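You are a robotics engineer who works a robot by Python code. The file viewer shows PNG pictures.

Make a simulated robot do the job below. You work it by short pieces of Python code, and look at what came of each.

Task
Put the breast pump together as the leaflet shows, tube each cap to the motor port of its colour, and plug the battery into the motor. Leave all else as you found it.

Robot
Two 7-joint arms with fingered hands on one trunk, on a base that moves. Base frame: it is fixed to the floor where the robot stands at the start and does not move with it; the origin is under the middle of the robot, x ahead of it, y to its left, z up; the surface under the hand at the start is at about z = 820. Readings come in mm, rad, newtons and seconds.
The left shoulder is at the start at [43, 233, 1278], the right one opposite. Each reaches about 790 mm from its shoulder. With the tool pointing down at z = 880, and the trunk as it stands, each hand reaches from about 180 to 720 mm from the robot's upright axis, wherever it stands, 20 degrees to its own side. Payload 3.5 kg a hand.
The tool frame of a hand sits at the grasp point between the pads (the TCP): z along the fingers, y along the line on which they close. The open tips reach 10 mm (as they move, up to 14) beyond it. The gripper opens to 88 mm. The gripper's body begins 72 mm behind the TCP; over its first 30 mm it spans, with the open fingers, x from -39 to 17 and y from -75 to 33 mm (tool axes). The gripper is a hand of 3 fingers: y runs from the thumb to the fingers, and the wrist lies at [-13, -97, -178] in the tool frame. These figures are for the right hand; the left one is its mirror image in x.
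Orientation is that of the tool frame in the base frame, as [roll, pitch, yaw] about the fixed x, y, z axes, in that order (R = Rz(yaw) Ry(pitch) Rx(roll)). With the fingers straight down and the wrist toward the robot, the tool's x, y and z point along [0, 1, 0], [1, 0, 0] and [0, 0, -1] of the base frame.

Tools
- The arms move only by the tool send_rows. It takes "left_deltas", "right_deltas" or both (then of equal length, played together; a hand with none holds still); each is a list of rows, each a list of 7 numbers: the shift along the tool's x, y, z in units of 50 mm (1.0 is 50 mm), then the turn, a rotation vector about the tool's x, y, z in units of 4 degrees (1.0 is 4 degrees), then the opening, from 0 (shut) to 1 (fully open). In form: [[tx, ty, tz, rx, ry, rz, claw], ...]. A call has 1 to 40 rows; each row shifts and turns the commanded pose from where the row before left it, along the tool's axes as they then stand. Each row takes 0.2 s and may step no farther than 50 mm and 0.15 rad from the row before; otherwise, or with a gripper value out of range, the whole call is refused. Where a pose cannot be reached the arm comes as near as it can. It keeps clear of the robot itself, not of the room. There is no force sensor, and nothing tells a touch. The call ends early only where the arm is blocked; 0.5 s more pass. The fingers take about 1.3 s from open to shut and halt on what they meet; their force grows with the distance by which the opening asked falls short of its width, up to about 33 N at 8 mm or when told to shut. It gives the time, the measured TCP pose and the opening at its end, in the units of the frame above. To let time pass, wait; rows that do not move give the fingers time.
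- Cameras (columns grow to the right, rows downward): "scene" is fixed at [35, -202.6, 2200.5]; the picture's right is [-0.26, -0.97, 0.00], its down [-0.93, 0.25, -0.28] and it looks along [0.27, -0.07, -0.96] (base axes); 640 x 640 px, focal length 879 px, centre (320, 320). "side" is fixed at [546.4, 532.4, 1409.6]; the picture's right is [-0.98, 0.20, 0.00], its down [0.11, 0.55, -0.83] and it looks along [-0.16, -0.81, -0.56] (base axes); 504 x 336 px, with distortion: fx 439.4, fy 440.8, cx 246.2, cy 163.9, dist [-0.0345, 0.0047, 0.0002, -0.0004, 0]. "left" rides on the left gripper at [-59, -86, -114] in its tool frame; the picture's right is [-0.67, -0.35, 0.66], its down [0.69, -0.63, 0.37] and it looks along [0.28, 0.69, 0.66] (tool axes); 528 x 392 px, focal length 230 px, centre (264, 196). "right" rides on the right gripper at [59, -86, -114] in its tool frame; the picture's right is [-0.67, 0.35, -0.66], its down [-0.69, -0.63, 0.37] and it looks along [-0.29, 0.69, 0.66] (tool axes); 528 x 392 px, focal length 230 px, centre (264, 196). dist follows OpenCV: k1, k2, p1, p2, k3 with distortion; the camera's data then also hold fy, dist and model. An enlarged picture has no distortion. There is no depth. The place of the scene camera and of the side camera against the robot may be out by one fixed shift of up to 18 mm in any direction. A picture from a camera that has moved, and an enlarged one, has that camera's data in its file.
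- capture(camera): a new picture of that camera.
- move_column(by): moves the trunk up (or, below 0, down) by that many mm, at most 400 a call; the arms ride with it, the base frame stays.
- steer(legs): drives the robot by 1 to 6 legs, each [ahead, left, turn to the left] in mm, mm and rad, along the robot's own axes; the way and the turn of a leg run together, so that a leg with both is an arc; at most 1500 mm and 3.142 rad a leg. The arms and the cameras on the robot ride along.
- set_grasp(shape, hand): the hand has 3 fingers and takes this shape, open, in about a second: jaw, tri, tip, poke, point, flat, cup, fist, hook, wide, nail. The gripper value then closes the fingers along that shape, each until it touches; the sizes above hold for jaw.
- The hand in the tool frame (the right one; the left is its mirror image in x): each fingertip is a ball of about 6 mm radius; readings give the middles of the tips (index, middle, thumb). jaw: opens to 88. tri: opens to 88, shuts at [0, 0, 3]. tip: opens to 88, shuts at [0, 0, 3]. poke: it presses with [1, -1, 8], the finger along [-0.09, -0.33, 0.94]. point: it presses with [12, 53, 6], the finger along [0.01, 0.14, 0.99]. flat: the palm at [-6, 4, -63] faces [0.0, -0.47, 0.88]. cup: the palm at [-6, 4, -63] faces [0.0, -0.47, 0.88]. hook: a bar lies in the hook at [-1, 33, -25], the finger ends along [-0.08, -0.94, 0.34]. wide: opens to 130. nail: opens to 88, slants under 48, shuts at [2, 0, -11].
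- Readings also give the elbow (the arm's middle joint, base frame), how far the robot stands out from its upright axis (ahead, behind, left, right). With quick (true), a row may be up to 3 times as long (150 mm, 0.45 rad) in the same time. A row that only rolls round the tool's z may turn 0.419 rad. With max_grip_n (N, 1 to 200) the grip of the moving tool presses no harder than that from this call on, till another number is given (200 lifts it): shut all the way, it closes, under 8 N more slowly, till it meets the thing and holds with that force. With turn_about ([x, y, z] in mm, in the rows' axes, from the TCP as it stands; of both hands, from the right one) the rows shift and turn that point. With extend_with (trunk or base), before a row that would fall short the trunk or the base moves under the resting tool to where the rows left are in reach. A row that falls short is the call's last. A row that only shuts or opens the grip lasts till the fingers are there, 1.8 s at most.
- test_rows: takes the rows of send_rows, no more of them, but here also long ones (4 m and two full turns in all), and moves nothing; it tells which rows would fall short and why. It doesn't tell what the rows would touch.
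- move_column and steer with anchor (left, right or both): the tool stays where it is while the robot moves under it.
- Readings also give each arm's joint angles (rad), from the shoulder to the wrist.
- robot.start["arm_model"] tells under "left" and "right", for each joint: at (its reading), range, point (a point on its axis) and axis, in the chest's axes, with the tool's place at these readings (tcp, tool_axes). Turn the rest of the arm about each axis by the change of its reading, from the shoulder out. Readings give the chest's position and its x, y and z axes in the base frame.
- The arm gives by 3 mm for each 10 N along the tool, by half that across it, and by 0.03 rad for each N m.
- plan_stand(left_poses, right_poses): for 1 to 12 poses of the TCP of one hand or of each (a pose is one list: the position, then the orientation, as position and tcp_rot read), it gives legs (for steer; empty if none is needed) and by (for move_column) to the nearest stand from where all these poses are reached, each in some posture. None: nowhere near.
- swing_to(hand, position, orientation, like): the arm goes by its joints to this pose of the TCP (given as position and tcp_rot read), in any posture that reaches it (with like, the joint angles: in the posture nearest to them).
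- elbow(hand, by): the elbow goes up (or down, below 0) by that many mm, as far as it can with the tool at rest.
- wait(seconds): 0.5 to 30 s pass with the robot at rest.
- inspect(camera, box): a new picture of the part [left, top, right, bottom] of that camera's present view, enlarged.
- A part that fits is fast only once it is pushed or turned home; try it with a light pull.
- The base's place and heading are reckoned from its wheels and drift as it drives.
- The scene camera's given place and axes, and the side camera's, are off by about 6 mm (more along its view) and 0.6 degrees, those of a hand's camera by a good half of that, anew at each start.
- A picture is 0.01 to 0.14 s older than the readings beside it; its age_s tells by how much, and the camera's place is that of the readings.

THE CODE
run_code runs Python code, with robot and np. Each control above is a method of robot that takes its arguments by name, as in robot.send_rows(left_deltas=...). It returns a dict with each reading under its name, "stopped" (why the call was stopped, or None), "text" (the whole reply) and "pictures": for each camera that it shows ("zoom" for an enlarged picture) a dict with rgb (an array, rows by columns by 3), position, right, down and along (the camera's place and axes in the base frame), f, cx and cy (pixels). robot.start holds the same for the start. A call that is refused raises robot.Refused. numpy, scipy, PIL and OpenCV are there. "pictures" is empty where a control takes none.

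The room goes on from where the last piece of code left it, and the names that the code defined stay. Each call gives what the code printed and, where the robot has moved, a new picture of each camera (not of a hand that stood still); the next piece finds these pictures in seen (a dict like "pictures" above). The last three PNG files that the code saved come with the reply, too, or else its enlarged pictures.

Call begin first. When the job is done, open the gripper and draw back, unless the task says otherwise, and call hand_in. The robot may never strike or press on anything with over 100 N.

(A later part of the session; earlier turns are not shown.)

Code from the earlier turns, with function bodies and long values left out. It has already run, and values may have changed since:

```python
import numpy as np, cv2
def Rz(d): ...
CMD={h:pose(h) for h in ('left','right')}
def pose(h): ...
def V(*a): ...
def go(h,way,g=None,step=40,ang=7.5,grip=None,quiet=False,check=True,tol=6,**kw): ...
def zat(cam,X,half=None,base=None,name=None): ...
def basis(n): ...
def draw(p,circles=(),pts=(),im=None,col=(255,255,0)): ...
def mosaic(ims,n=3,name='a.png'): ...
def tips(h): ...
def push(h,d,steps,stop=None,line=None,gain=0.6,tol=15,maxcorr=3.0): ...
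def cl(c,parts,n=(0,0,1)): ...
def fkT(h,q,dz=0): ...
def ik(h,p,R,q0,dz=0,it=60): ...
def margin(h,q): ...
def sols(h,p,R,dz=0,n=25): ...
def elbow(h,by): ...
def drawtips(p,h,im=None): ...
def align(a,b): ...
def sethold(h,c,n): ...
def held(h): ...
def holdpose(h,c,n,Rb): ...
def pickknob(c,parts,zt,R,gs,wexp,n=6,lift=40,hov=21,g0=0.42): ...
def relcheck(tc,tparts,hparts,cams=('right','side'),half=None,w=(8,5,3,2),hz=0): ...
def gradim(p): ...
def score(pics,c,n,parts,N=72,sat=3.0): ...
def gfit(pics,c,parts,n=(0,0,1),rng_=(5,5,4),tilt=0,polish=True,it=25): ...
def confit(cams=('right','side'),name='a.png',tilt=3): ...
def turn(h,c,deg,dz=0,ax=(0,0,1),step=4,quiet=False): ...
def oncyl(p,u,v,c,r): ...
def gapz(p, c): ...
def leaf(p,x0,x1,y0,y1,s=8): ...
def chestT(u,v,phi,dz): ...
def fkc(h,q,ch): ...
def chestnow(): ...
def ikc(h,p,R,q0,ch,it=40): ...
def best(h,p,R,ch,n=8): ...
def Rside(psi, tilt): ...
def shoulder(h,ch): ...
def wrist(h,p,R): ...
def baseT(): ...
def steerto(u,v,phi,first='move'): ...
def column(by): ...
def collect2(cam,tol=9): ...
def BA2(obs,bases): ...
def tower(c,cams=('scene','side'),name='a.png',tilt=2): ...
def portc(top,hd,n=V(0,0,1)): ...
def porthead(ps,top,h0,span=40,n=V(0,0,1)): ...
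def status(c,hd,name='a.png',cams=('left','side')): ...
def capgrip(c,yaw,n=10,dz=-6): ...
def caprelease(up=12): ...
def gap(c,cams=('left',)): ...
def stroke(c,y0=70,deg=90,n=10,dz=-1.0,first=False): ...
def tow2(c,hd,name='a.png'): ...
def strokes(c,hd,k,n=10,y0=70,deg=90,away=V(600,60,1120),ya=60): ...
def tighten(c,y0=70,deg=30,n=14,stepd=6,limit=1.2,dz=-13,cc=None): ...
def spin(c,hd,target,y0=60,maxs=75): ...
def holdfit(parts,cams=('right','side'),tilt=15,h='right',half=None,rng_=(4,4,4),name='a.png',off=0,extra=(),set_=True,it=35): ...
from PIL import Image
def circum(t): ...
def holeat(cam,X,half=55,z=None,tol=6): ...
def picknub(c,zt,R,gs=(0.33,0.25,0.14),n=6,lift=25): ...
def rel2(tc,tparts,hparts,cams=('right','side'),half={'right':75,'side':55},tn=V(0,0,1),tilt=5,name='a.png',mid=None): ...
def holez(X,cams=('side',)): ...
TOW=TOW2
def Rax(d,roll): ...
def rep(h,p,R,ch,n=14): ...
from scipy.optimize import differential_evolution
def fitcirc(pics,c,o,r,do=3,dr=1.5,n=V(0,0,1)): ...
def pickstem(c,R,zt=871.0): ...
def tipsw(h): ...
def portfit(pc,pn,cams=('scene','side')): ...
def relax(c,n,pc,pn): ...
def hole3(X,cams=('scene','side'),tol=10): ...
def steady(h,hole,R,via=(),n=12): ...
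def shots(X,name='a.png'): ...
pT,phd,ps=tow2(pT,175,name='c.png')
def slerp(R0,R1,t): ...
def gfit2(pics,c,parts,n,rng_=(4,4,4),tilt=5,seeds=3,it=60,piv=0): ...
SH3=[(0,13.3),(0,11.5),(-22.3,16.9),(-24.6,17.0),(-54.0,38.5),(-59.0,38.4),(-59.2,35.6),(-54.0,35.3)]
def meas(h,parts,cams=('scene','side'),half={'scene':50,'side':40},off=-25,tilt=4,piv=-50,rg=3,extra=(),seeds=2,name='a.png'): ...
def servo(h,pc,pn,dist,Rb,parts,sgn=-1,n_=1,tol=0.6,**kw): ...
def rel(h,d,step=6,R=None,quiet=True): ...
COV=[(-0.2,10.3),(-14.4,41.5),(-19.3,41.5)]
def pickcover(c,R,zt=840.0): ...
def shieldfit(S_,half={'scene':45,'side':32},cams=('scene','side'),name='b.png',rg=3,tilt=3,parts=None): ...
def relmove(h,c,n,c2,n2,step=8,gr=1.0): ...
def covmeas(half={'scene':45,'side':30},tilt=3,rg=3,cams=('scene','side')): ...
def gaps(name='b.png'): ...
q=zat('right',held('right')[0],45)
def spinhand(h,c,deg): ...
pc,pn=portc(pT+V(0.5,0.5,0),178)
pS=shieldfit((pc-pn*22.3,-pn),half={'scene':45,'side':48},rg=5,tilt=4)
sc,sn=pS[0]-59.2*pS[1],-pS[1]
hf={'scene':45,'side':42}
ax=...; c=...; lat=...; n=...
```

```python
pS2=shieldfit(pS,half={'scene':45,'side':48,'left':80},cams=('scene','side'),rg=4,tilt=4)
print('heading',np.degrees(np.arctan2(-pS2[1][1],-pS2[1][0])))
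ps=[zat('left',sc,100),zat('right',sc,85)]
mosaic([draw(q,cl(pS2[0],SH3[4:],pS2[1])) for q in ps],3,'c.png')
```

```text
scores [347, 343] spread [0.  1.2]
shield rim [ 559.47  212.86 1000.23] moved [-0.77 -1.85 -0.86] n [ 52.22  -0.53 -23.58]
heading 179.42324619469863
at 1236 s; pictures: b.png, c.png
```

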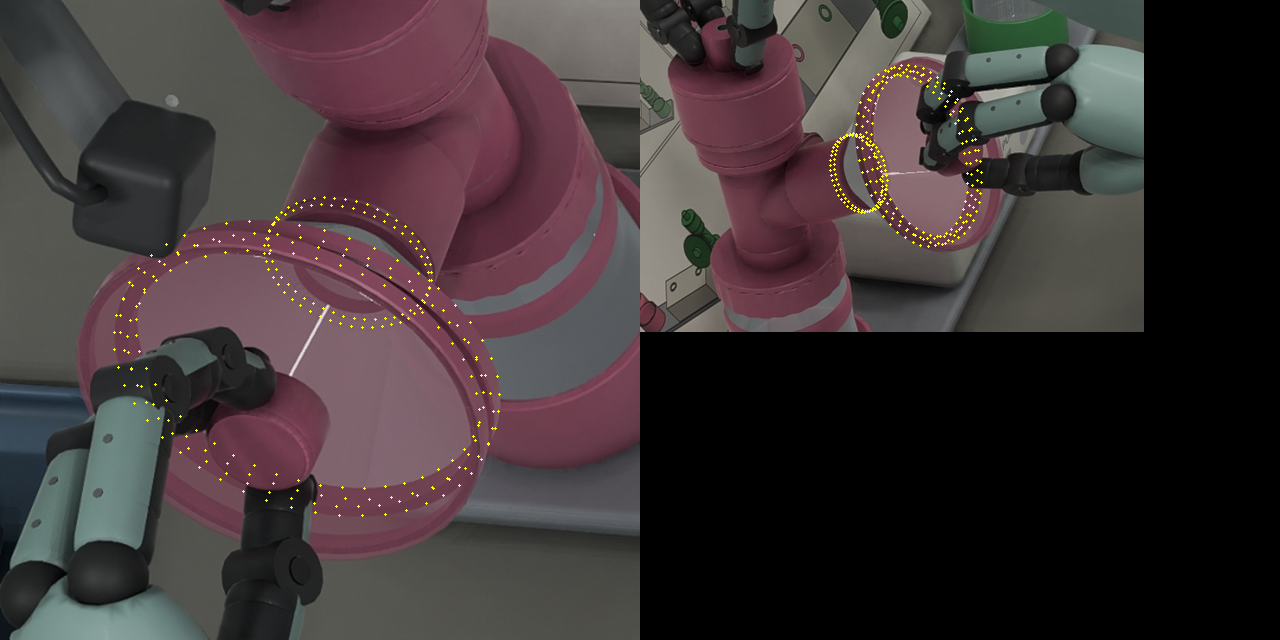

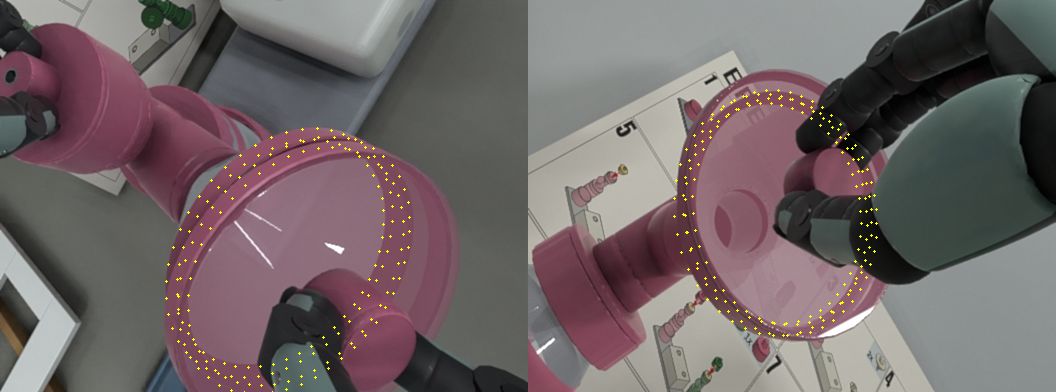

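```python
def towsh(top,hd):
    pc,pn=portc(top,hd); return pc-pn*22.3,-pn
def towfit(top,hd,ps,rg=2.0,dh=5,seeds=2):
    def un(y): return top+V(y[0],y[1],y[3]),hd+y[2]
    def cost(y):
        t,h=un(y); c,n=towsh(t,h); return -score(ps,t,V(0,0,1),TOW[1:])-1.5*score(ps,c,n,SH3[2:])
    o=[differential_evolution(cost,[(-rg,rg),(-rg,rg),(-dh,dh),(-0.8,0.8)],maxiter=25,popsize=10,seed=s,polish=False,tol=2e-3) for s in range(seeds)]
    o.sort(key=lambda s:s.fun); t,h=un(o[0].x); print('tower',t,'hd %.1f'%h,[round(-s.fun) for s in o],[round(hd+s.x[2],1) for s in o]); return t,h
def both(top,hd,hf={'scene':58,'side':55}):
    global sc,sn
    m=portc(top,hd)[0]+V(-8,0,5); ps=[zat(k,m,hf[k]) for k in hf]
    t,h=towfit(top,hd,ps); S_=towsh(t,h); sc,sn=S_[0]-59.2*S_[1],-S_[1]
    c,n=held('right'); f=gfit2(ps,c,COV,n,rng_=(3,3,3),tilt=2,piv=-17,seeds=2,it=40); sethold('right',f[0],f[1])
    ax,lat=relax(f[0]-19.3*f[1],-f[1],sc,sn)
    mosaic([draw(q,cl(f[0],COV,f[1]),im=draw(q,cl(S_[0],SH3[2:],S_[1])+cl(t,TOW[1:]),col=(0,255,255))) for q in ps],3,'a.png')
    return t,h,f[0],f[1],ax,lat
t,hd_,c,n,ax,lat=both(V(639.8,211.4,1018.9),178.5)
```

```text
tower [ 639.23  209.64 1019.4 ] hd 178.0 [702, 701] [np.float64(178.0), np.float64(178.1)]
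  scores [261, 261] spread [0.  0.5]
in hand [-5.41  2.43 -1.96] [ 0.01 -0.01 -1.  ]
  axial 3.0  left 3.0 up 0.2 | angle left -1.5 up 0.3
at 1236 s; pictures: a.png
```

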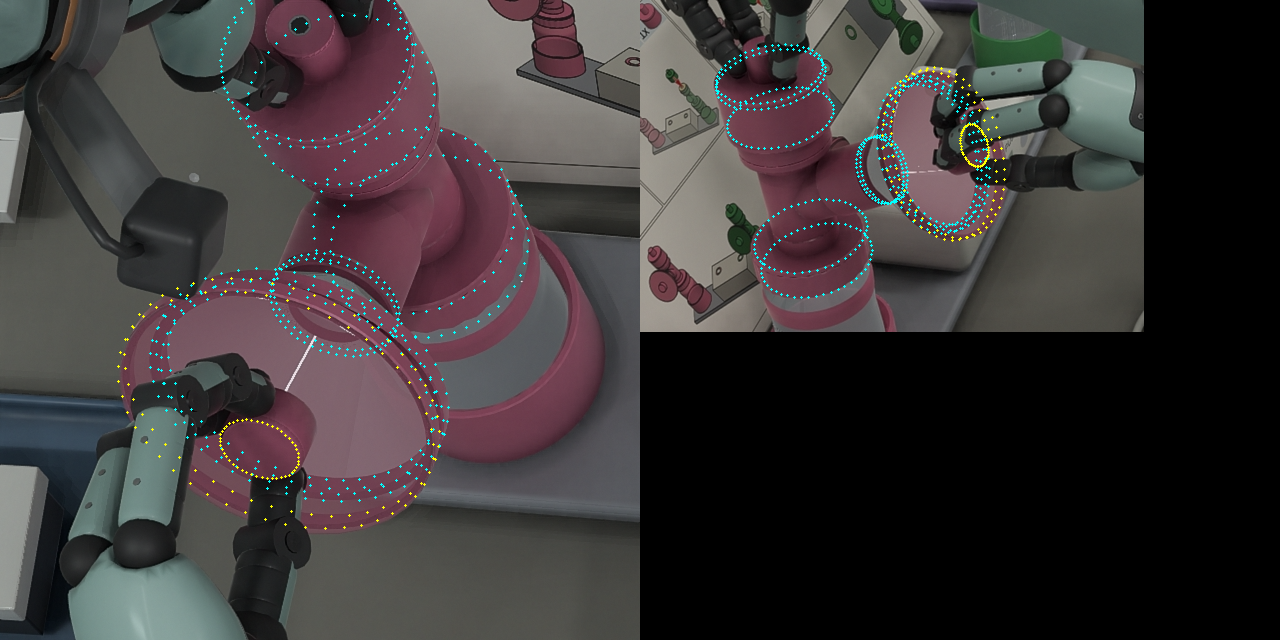

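```python
for i in range(3):
    relmove('right',c,n,sc+sn*(19.3+3),sn,gr=0.7 if i==0 else 0)
    t,hd_,c,n,ax,lat=both(t-V(0,0,t[2]-1019.0),hd_)
    if np.linalg.norm(lat)<0.7: break
```

```text
tower [ 639.32  208.96 1018.96] hd 177.4 [724, 723] [np.float64(177.4), np.float64(177.4)]
  scores [254, 251] spread [0.  0.4]
in hand [-4.39  1.07 -1.44] [ 0.   -0.01 -1.  ]
  axial 3.5  left -1.0 up 0.3 | angle left 0.6 up 0.3
tower [ 640.    208.92 1018.49] hd 177.1 [688, 687] [np.float64(177.1), np.float64(177.2)]
  scores [247, 247] spread [0. 0.]
in hand [-4.05  2.06 -2.55] [-0.   -0.01 -1.  ]
  axial 2.6  left -0.6 up 0.7 | angle left 0.8 up 0.2
tower [ 640.07  209.26 1018.87] hd 177.2 [694, 693] [np.float64(177.2), np.float64(177.2)]
  scores [249, 247] spread [0.  0.5]
in hand [-6.17  2.48 -2.5 ] [-0.   -0.01 -1.  ]
  axial 3.2  left -0.1 up -0.3 | angle left 0.7 up 0.3
at 1238 s; pictures: scene, side, a.png
```

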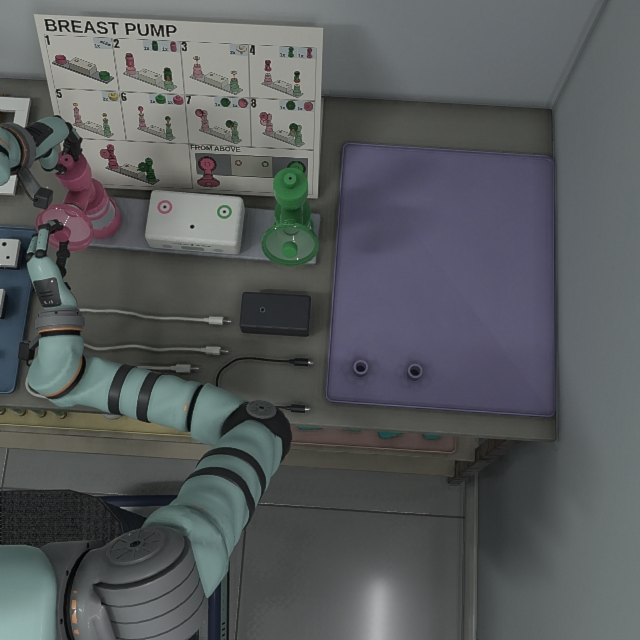

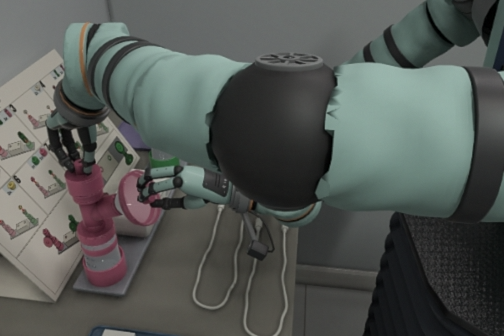

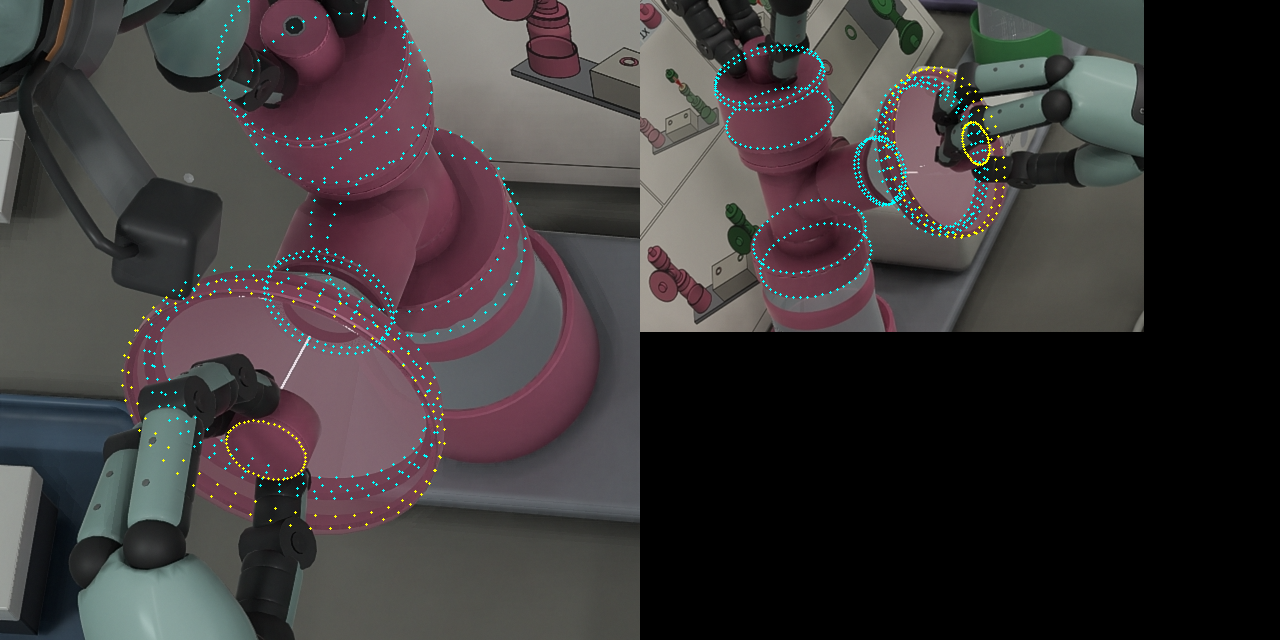

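```python
rel('right',-sn*2.2); cmdA=CMD['right'][0].copy(); lag0=(CMD['right'][0]-pose('right')[0])@(-sn)
rel('right',-sn*3,step=1.5); rel('right',-sn*2.5,step=1.5)
t,hd_,c,n,ax,lat=both(t-V(0,0,t[2]-1019.0),hd_)
ps=[zat('side',sc,40),zat('left',sc,100),zat('right',sc,85)]; mosaic([draw(q,[]) for q in ps],3,'b.png')
```

```text
tower [ 640.38  208.9  1018.39] hd 176.5 [685, 684] [np.float64(176.5), np.float64(176.5)]
  scores [262, 262] spread [0. 0.]
in hand [-5.87  2.27 -3.73] [ 0.   -0.03 -1.  ]
  axial -2.2  left -0.5 up -0.5 | angle left 1.4 up 1.2
at 1240 s; pictures: scene, right, side, a.png, b.png
```

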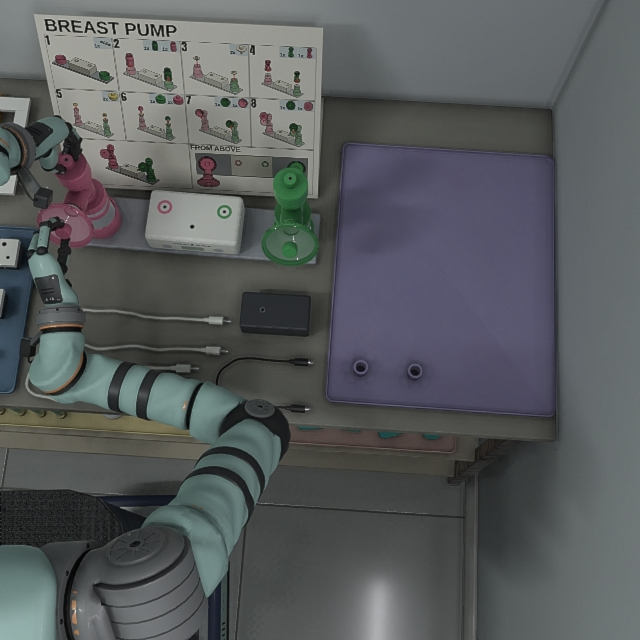

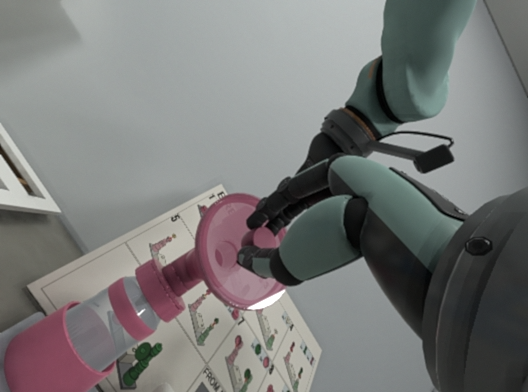

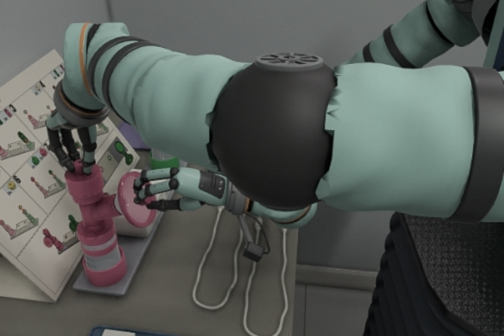

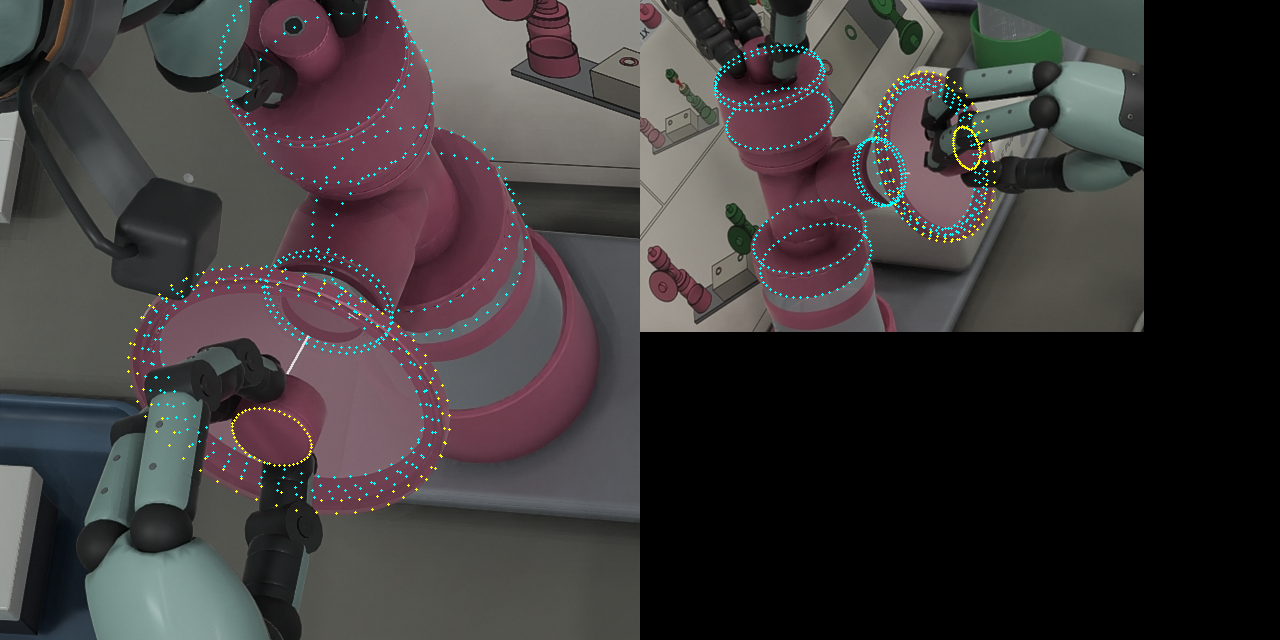

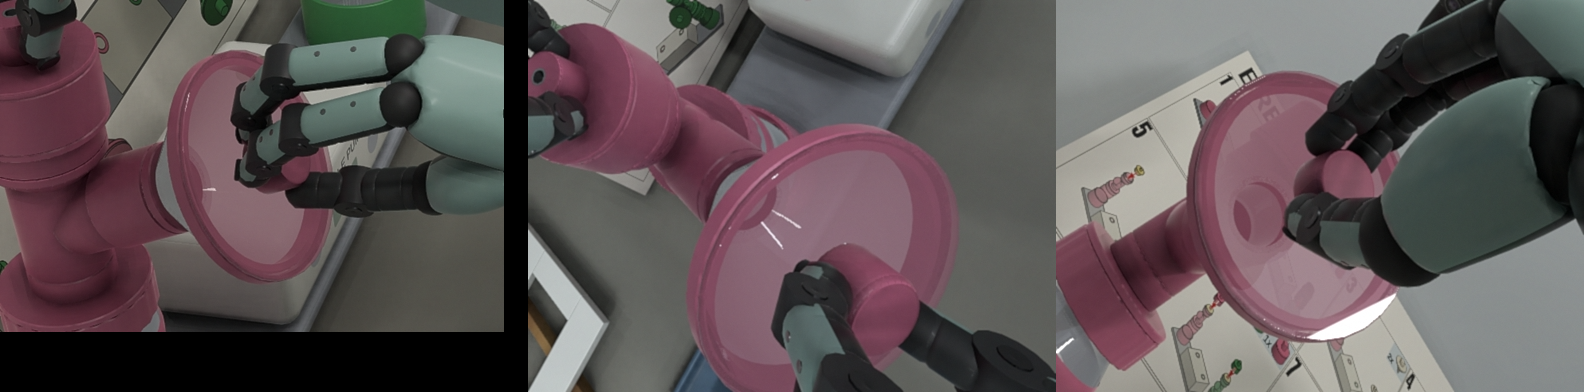

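```python
for k in range(5):
    push('right',-sn,[2])
    if (CMD['right'][0]-pose('right')[0])@(-sn)-lag0>4.5: break
print('advanced cmd',(CMD['right'][0]-cmdA)@(-sn),'lag0',lag0)
t,hd_,c,n,ax,lat=both(t-V(0,0,t[2]-1019.0),hd_)
pcc=portc(t,hd_)[0]
ps=[zat('side',pcc,28),zat('scene',pcc,25),zat('left',sc,100)]; mosaic([draw(q,[]) for q in ps],3,'b.png')
```

```text
meas [ 547.39  219.12 1002.4 ] lag 1.4 side [-0.08  1.2  -0.32] rot [ 0.29 -0.32 -0.11] w 16.5 tipz [3.4 2.9 2.1]
meas [ 547.61  219.09 1002.3 ] lag 3.1 side [-0.08  1.18 -0.31] rot [ 0.18 -0.44 -0.14] w 15.7 tipz [3.4 2.9 1.9]
meas [ 547.61  219.09 1002.6 ] lag 5.3 side [ 0.04  1.18 -0.07] rot [ 0.3  -0.49 -0.24] w 15.8 tipz [3.4 2.9 1.9]
meas [ 547.93  219.1  1002.7 ] lag 7.0 side [0.14 1.2  0.14] rot [-0.12 -0.31  0.04] w 15.9 tipz [3.4 2.9 1.9]
advanced cmd 13.499613107573634 lag0 1.0521059163505062
tower [ 641.86  209.37 1018.53] hd 175.8 [705, 703] [np.float64(175.8), np.float64(176.1)]
  scores [262, 262] spread [0. 0.]
in hand [-4.78  2.15 -3.16] [ 0.01 -0.01 -1.  ]
  axial -2.4  left -0.5 up -0.3 | angle left 1.6 up 0.7
at 1242 s; pictures: scene, side, a.png, b.png
```

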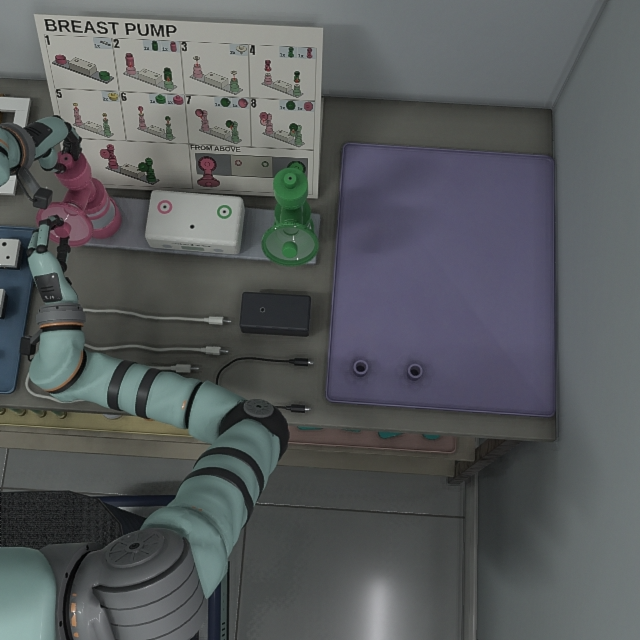

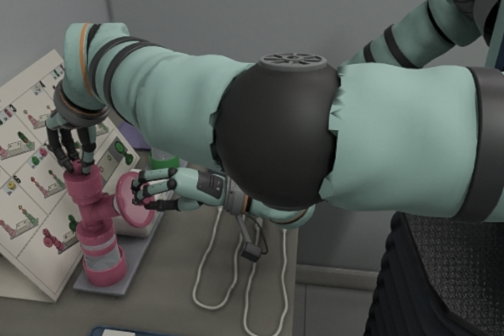

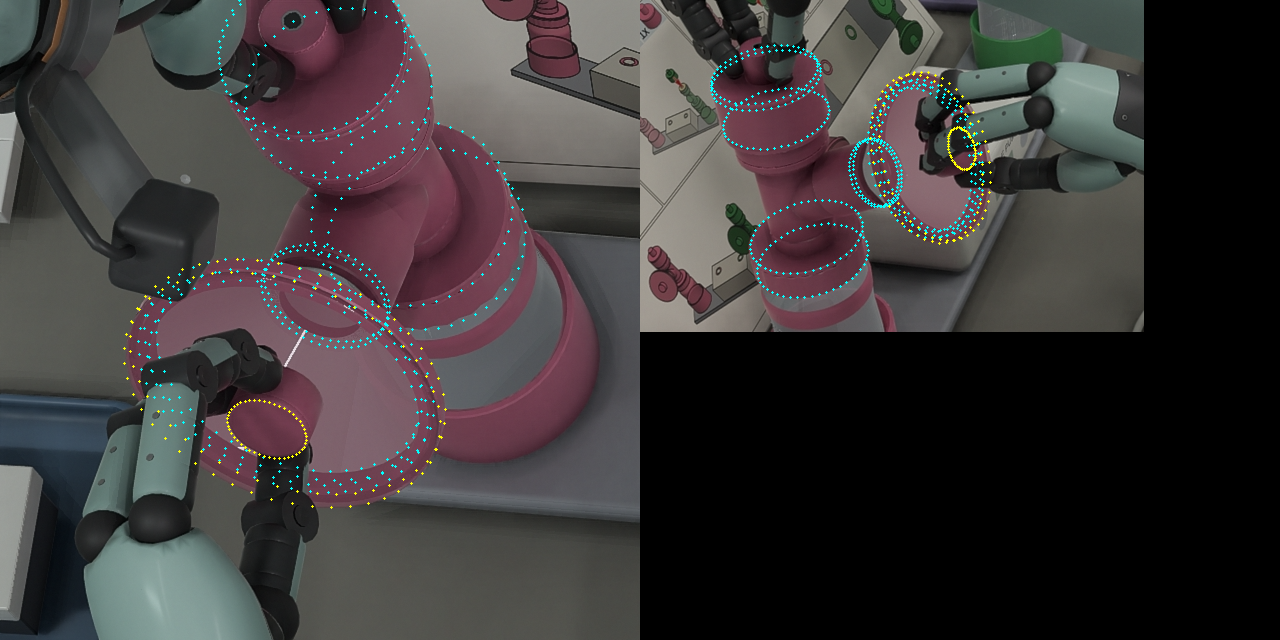

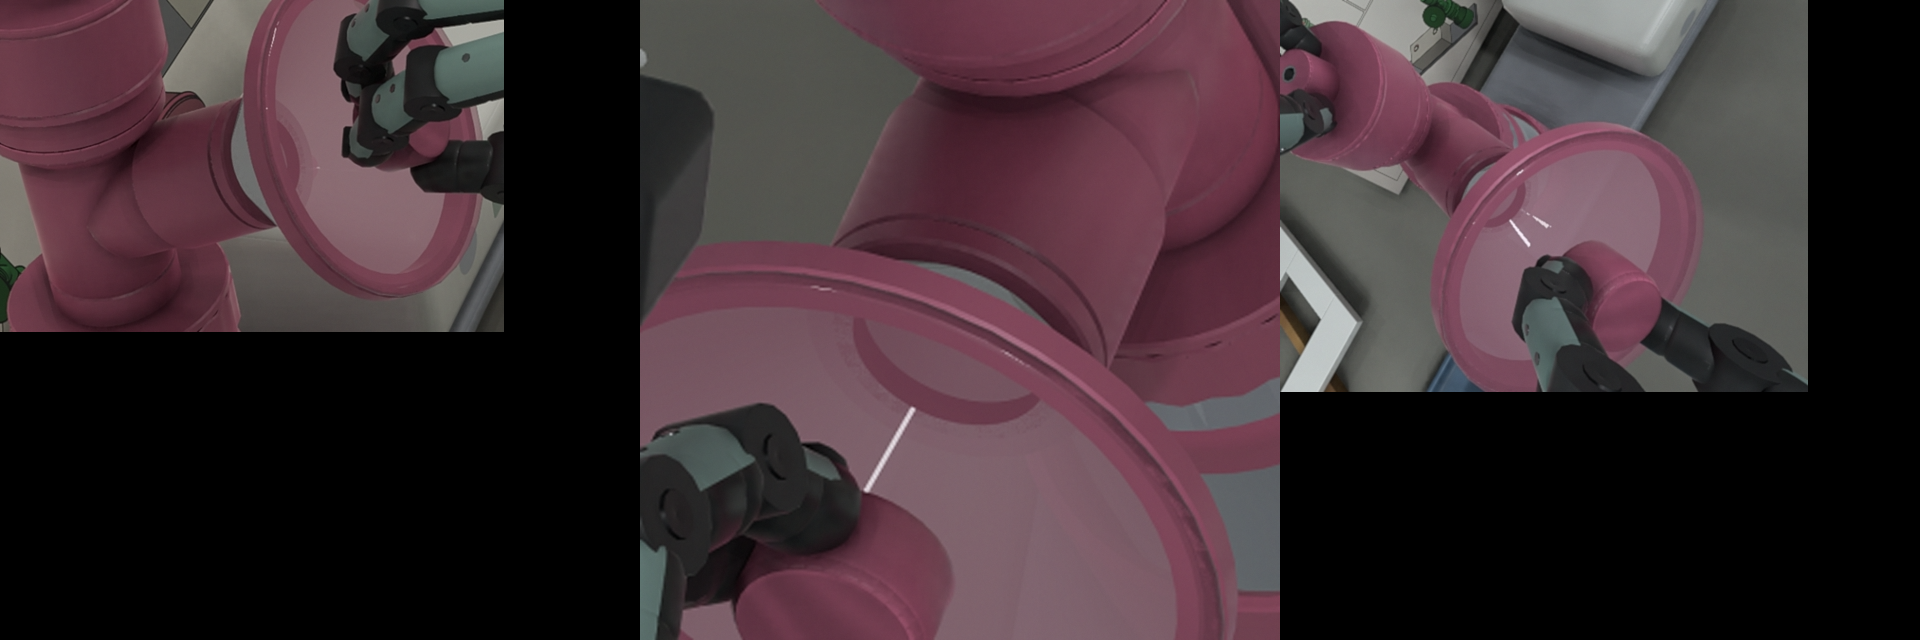

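```python
go('right',(cmdA-sn*4.5,None),step=2,check=False,tol=15)
t,hd_,c,n,ax,lat=both(t-V(0,0,t[2]-1019.0),hd_); A=[zat('side',pcc,35),zat('left',sc,100)]
go('right',(cmdA-sn*0.5,None),step=2,check=False,tol=15)
t,hd_,c,n,ax,lat=both(t-V(0,0,t[2]-1019.0),hd_); B=[zat('side',pcc,35),zat('left',sc,100)]
mosaic([draw(q,[]) for q in A+B],2,'b.png')
```

```text
right [ 545.86  218.36 1003.5 ] err [-0.14  0.46  0.09] rot [-0.27  0.   -0.11] w 16.1 elb [ 267.  -91. 1045.]
tower [ 640.44  208.68 1018.99] hd 176.7 [737, 737] [np.float64(176.7), np.float64(176.7)]
  scores [263, 263] spread [0.  0.1]
in hand [-5.67  1.98 -2.63] [ 0.01 -0.02 -1.  ]
  axial -2.3  left -0.2 up -0.1 | angle left 0.9 up 0.7
right [ 542.31  218.48 1003.9 ] err [-0.09  0.31 -1.24] rot [-0.21 -0.04 -0.1 ] w 15.8 elb [ 262.  -92. 1040.]
tower [ 638.97  209.58 1019.11] hd 177.2 [723, 723] [np.float64(177.2), np.float64(177.1)]
  scores [247, 246] spread [0. 0.]
in hand [-5.45  2.98 -3.27] [-0.    0.01 -1.  ]
  axial 0.3  left 0.1 up -0.5 | angle left 0.4 up -1.1
at 1244 s; pictures: scene, right, side, a.png, b.png
```

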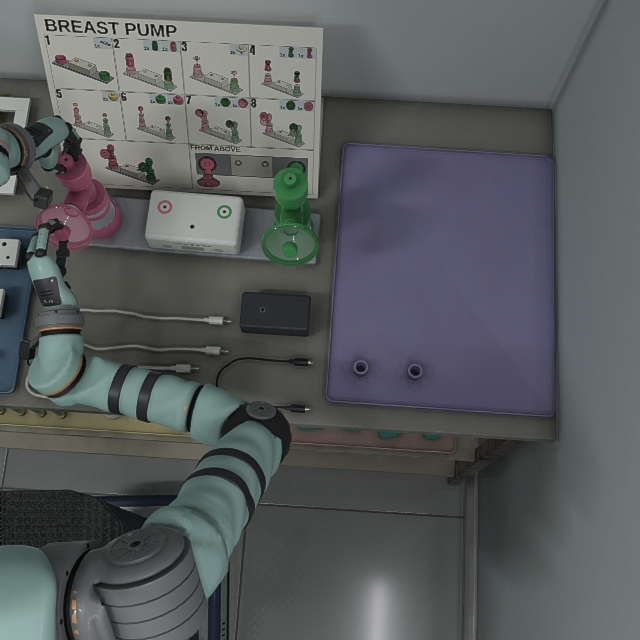

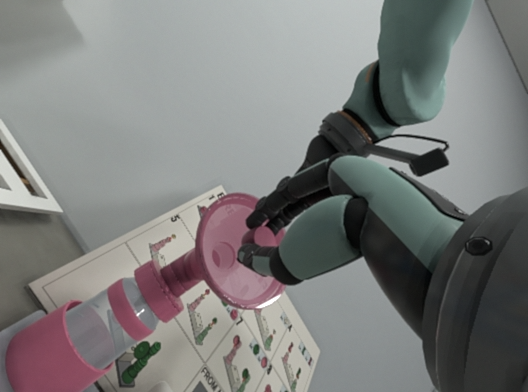

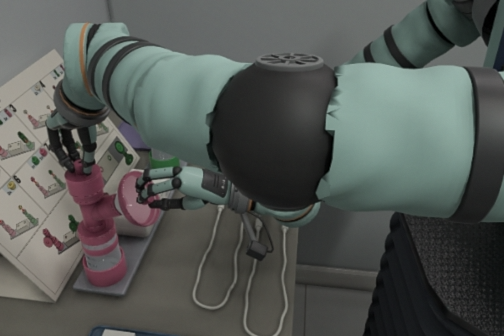

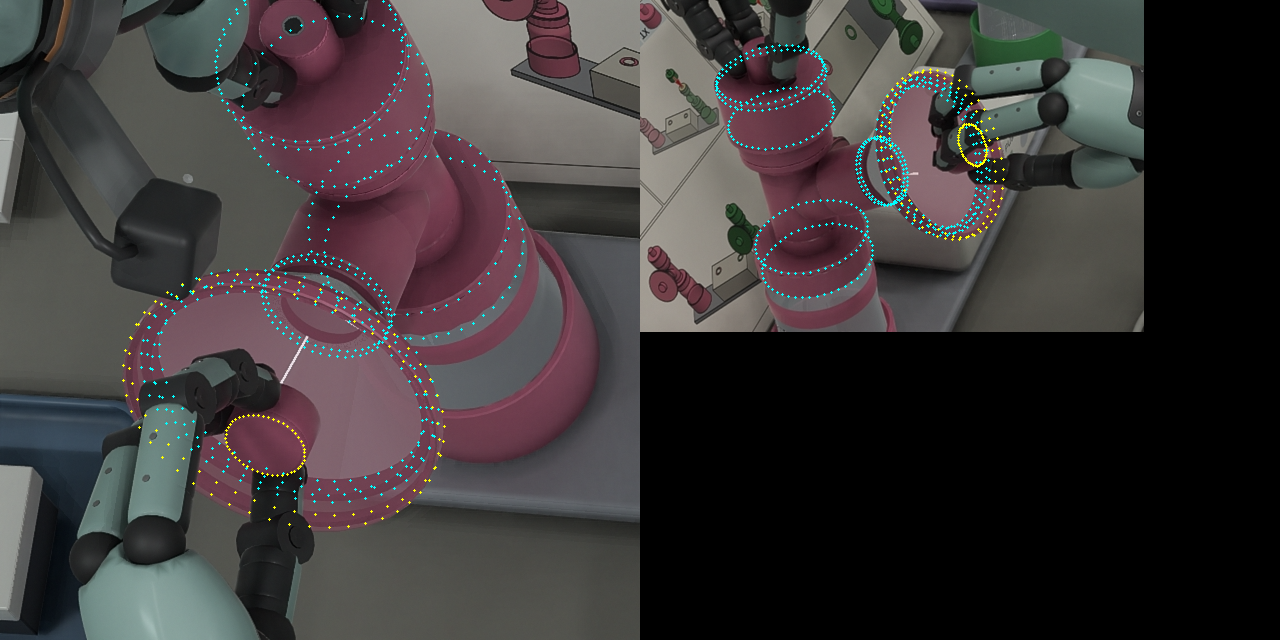

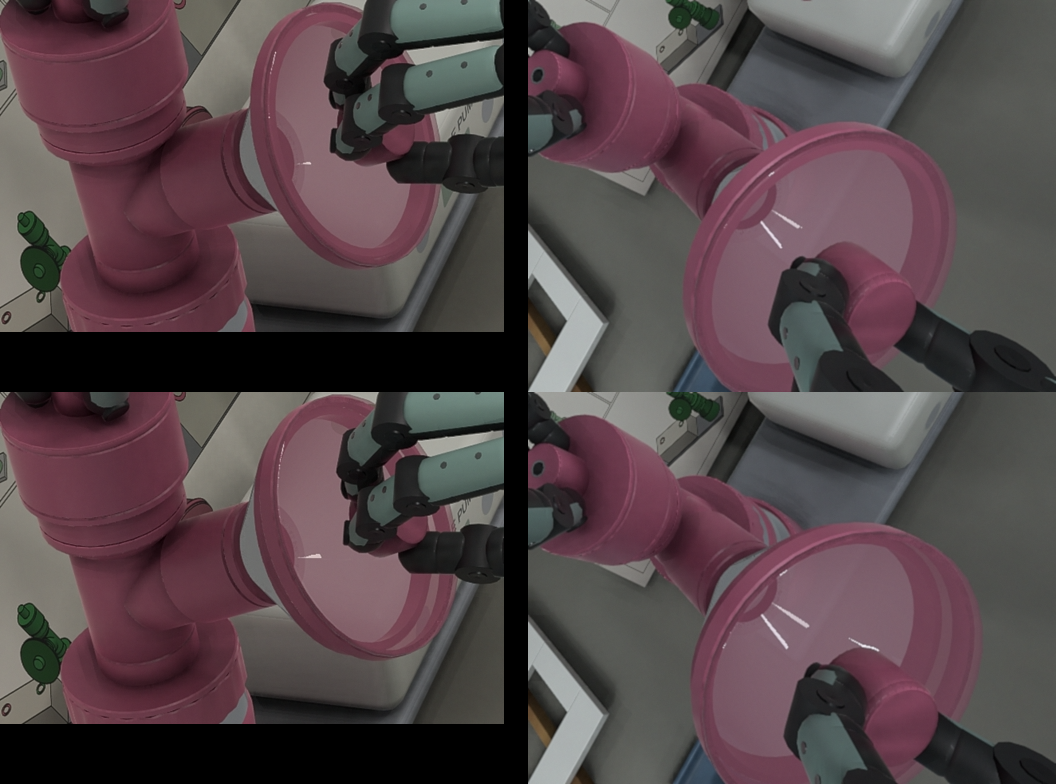

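```python
relmove('right',c,n,sc+sn*(19.3+0.8),sn,gr=0.6)
t,hd_,c,n,ax,lat=both(t-V(0,0,t[2]-1019.0),hd_)
rel('right',-lat*0.7)
cmdA=CMD['right'][0].copy(); lag0=(CMD['right'][0]-pose('right')[0])@(-sn)
for d in (3,3,3,3,3):
    rel('right',-sn*d,step=1.5); print((CMD['right'][0]-cmdA)@(-sn),(CMD['right'][0]-pose('right')[0])@(-sn)-lag0)
t,hd_,c,n,ax,lat=both(t-V(0,0,t[2]-1019.0),hd_)
ps=[zat('side',sc,36),zat('left',sc,100),zat('right',sc,85)]; mosaic([draw(q,[]) for q in ps],3,'b.png')
```

```text
tower [ 638.92  209.91 1019.61] hd 178.0 [733, 732] [np.float64(178.0), np.float64(178.1)]
  scores [246, 246] spread [0. 0.]
in hand [-5.82  2.72 -3.11] [ 0.02 -0.   -1.  ]
  axial -0.2  left 0.3 up -0.3 | angle left -1.3 up 0.5
3.0000000000000506 1.7985176242815557
6.000000000000101 0.6674927921351055
9.000000000000151 3.356386390104862
12.000000000000203 6.277358125177733
15.00000000000025 8.861484717451898
tower [ 640.92  210.48 1019.6 ] hd 176.9 [666, 664] [np.float64(176.9), np.float64(176.9)]
  scores [257, 252] spread [0.  0.3]
in hand [-5.73  2.23 -3.35] [ 0.01 -0.01 -1.  ]
  axial -4.4  left 0.1 up -0.9 | angle left 0.5 up 0.6
at 1249 s; pictures: scene, right, side, a.png, b.png
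```

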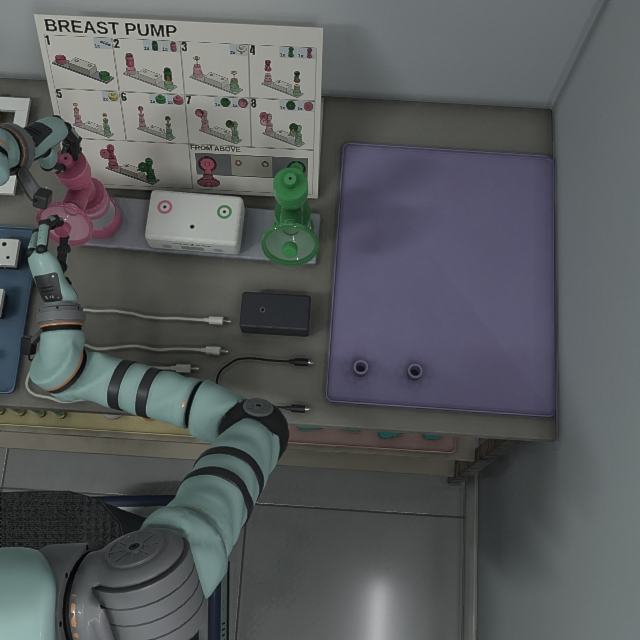

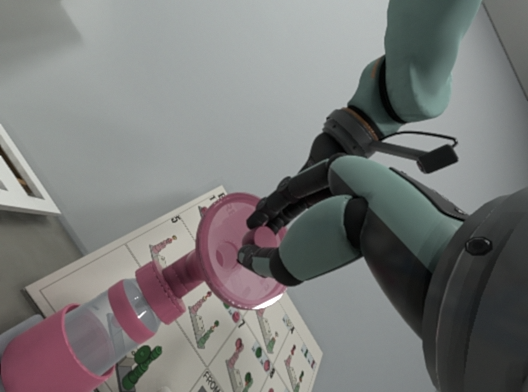

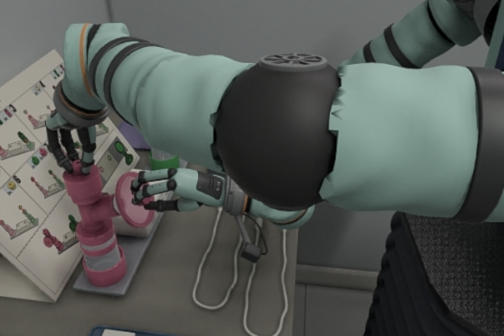

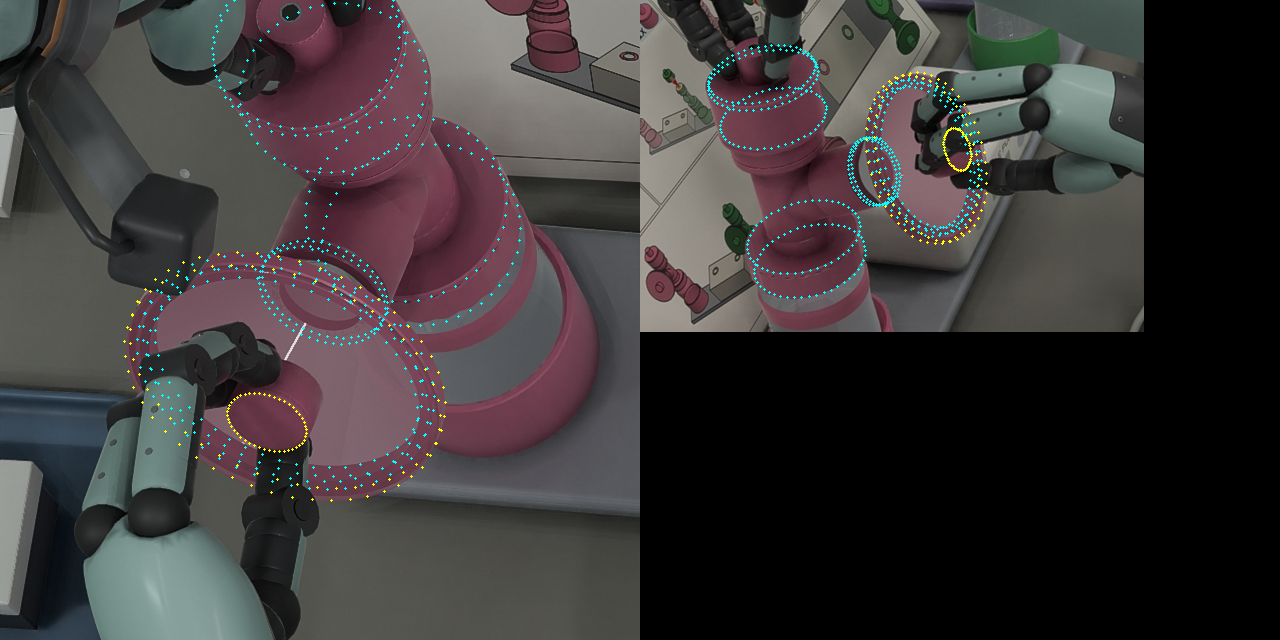

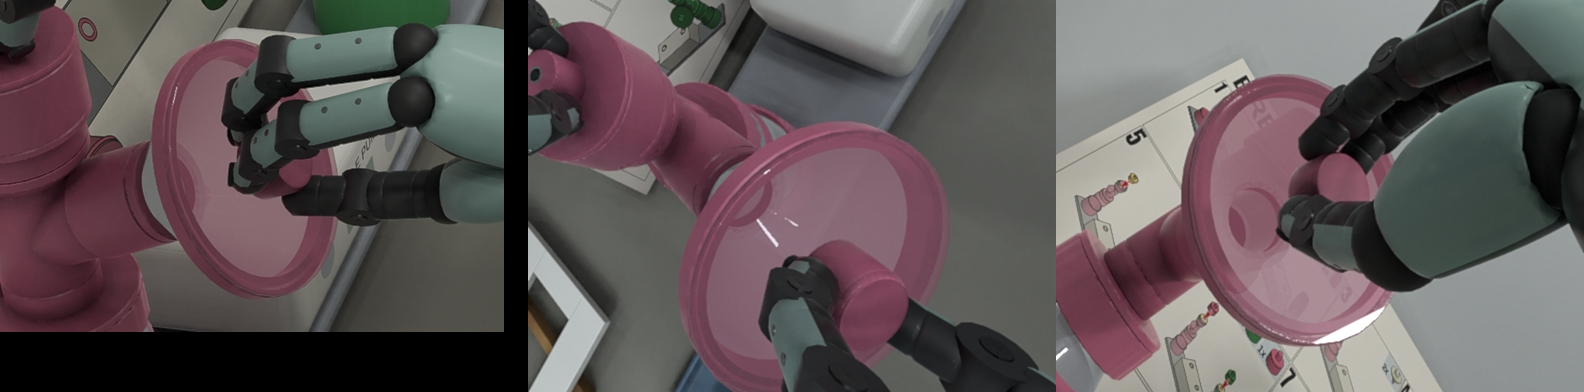

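```python
for adv in (5,3,1.5):
    go('right',(cmdA-sn*adv,None),step=2,check=False,tol=15,quiet=True); print('adv',adv,'lag',(CMD['right'][0]-pose('right')[0])@(-sn)-lag0)
    t,hd_,c,n,ax,lat=both(t-V(0,0,t[2]-1019.0),hd_)
    if ax>-1.5: break
ps=[zat('side',sc,36),zat('left',sc,100),zat('right',sc,85)]; mosaic([draw(q,[]) for q in ps],3,'b.png')
```

```text
adv 5 lag 1.43686603574881
tower [ 641.38  208.87 1018.77] hd 176.6 [729, 729] [np.float64(176.6), np.float64(176.6)]
  scores [251, 251] spread [0. 0.]
in hand [-5.19  1.3  -2.47] [-0.02 -0.02 -1.  ]
  axial -1.9  left 0.1 up 0.2 | angle left 2.2 up 0.6
adv 3 lag 1.4373581471363068
tower [ 641.17  209.33 1018.74] hd 177.1 [723, 722] [np.float64(177.1), np.float64(177.1)]
  scores [247, 244] spread [0. 1.]
in hand [-5.24  2.17 -1.16] [-0.01 -0.03 -1.  ]
  axial -1.4  left 0.0 up -0.1 | angle left 1.7 up 1.0
at 1252 s; pictures: scene, right, side, a.png, b.png
```

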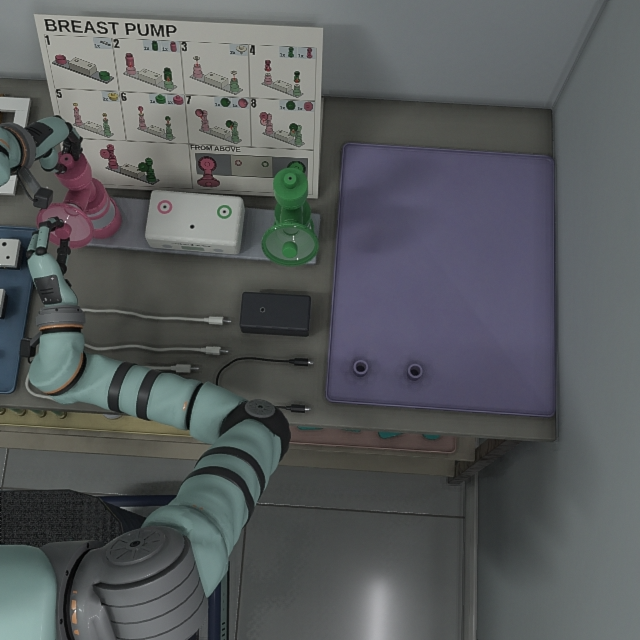

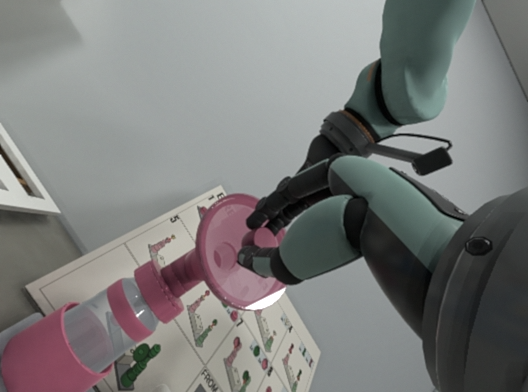

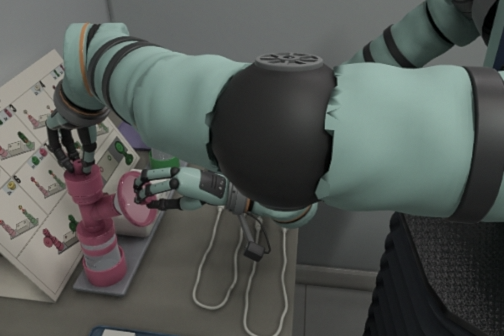

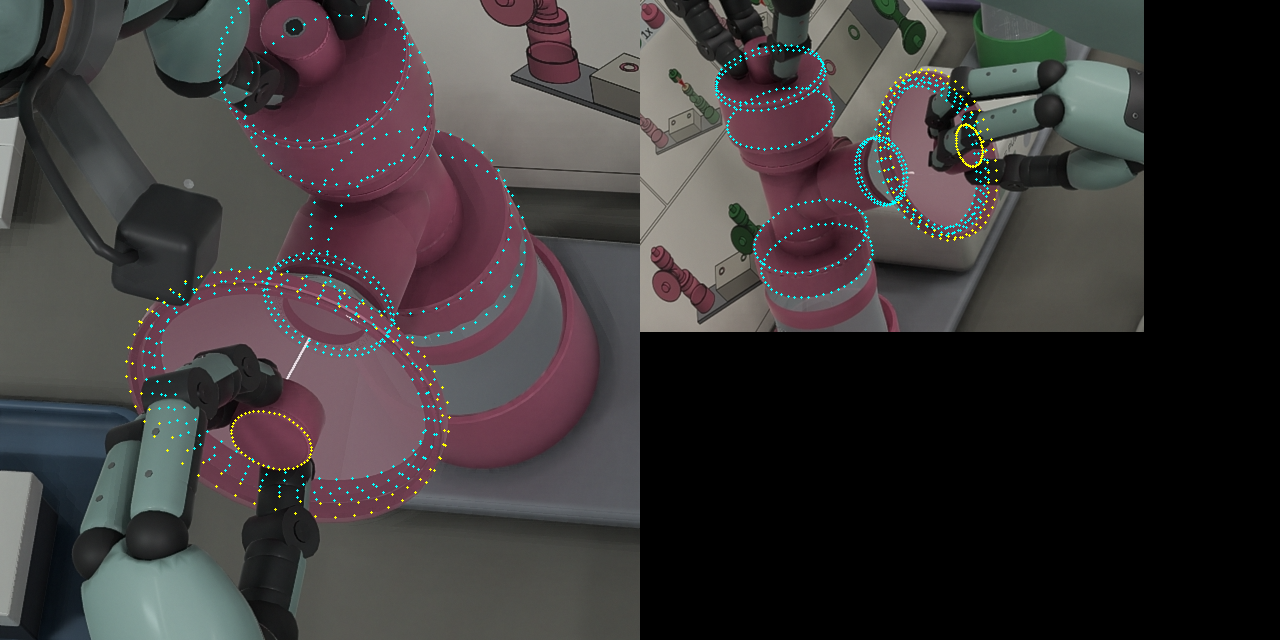

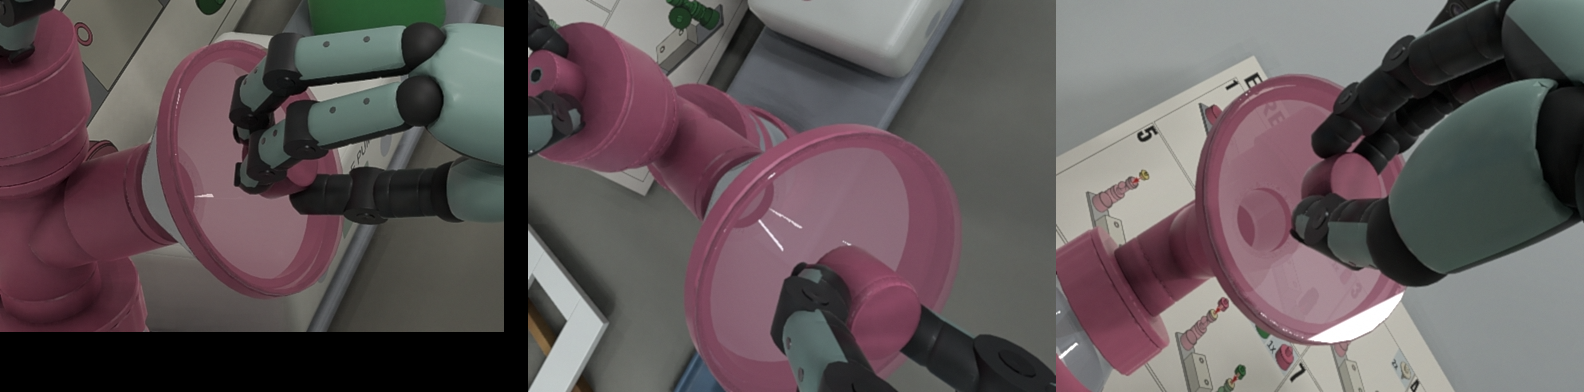

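```python
lv=np.cross(V(0,0,1),-sn); lv/=np.linalg.norm(lv); uv_=np.cross(-sn,lv)
def edge():
    X1=sc+40*(0.45*lv+0.89*uv_); X2=sc+40*(0.95*lv-0.3*uv_); X3=sc+40*(-0.5*lv+0.85*uv_)
    return [zat('side',(X1+X2)/2,28),zat('left',sc+40*uv_,55),zat('scene',X3,22)]
E1=edge()
go('right',(cmdA-sn*9,None),step=2,check=False,tol=15,quiet=True); E2=edge()
go('right',(cmdA-sn*3,None),step=2,check=False,tol=15,quiet=True); E3=edge()
def sq(q):
    im=Image.fromarray(q['rgb']); w,h=im.size; return np.array(im.resize((int(w*420/h),420),Image.BICUBIC))
rows=[np.hstack([sq(q) for q in E]) for E in (E1,E2,E3)]
Image.fromarray(np.vstack(rows)).save('a.png')
```

```text
at 1254 s; pictures: scene, side, a.png
```

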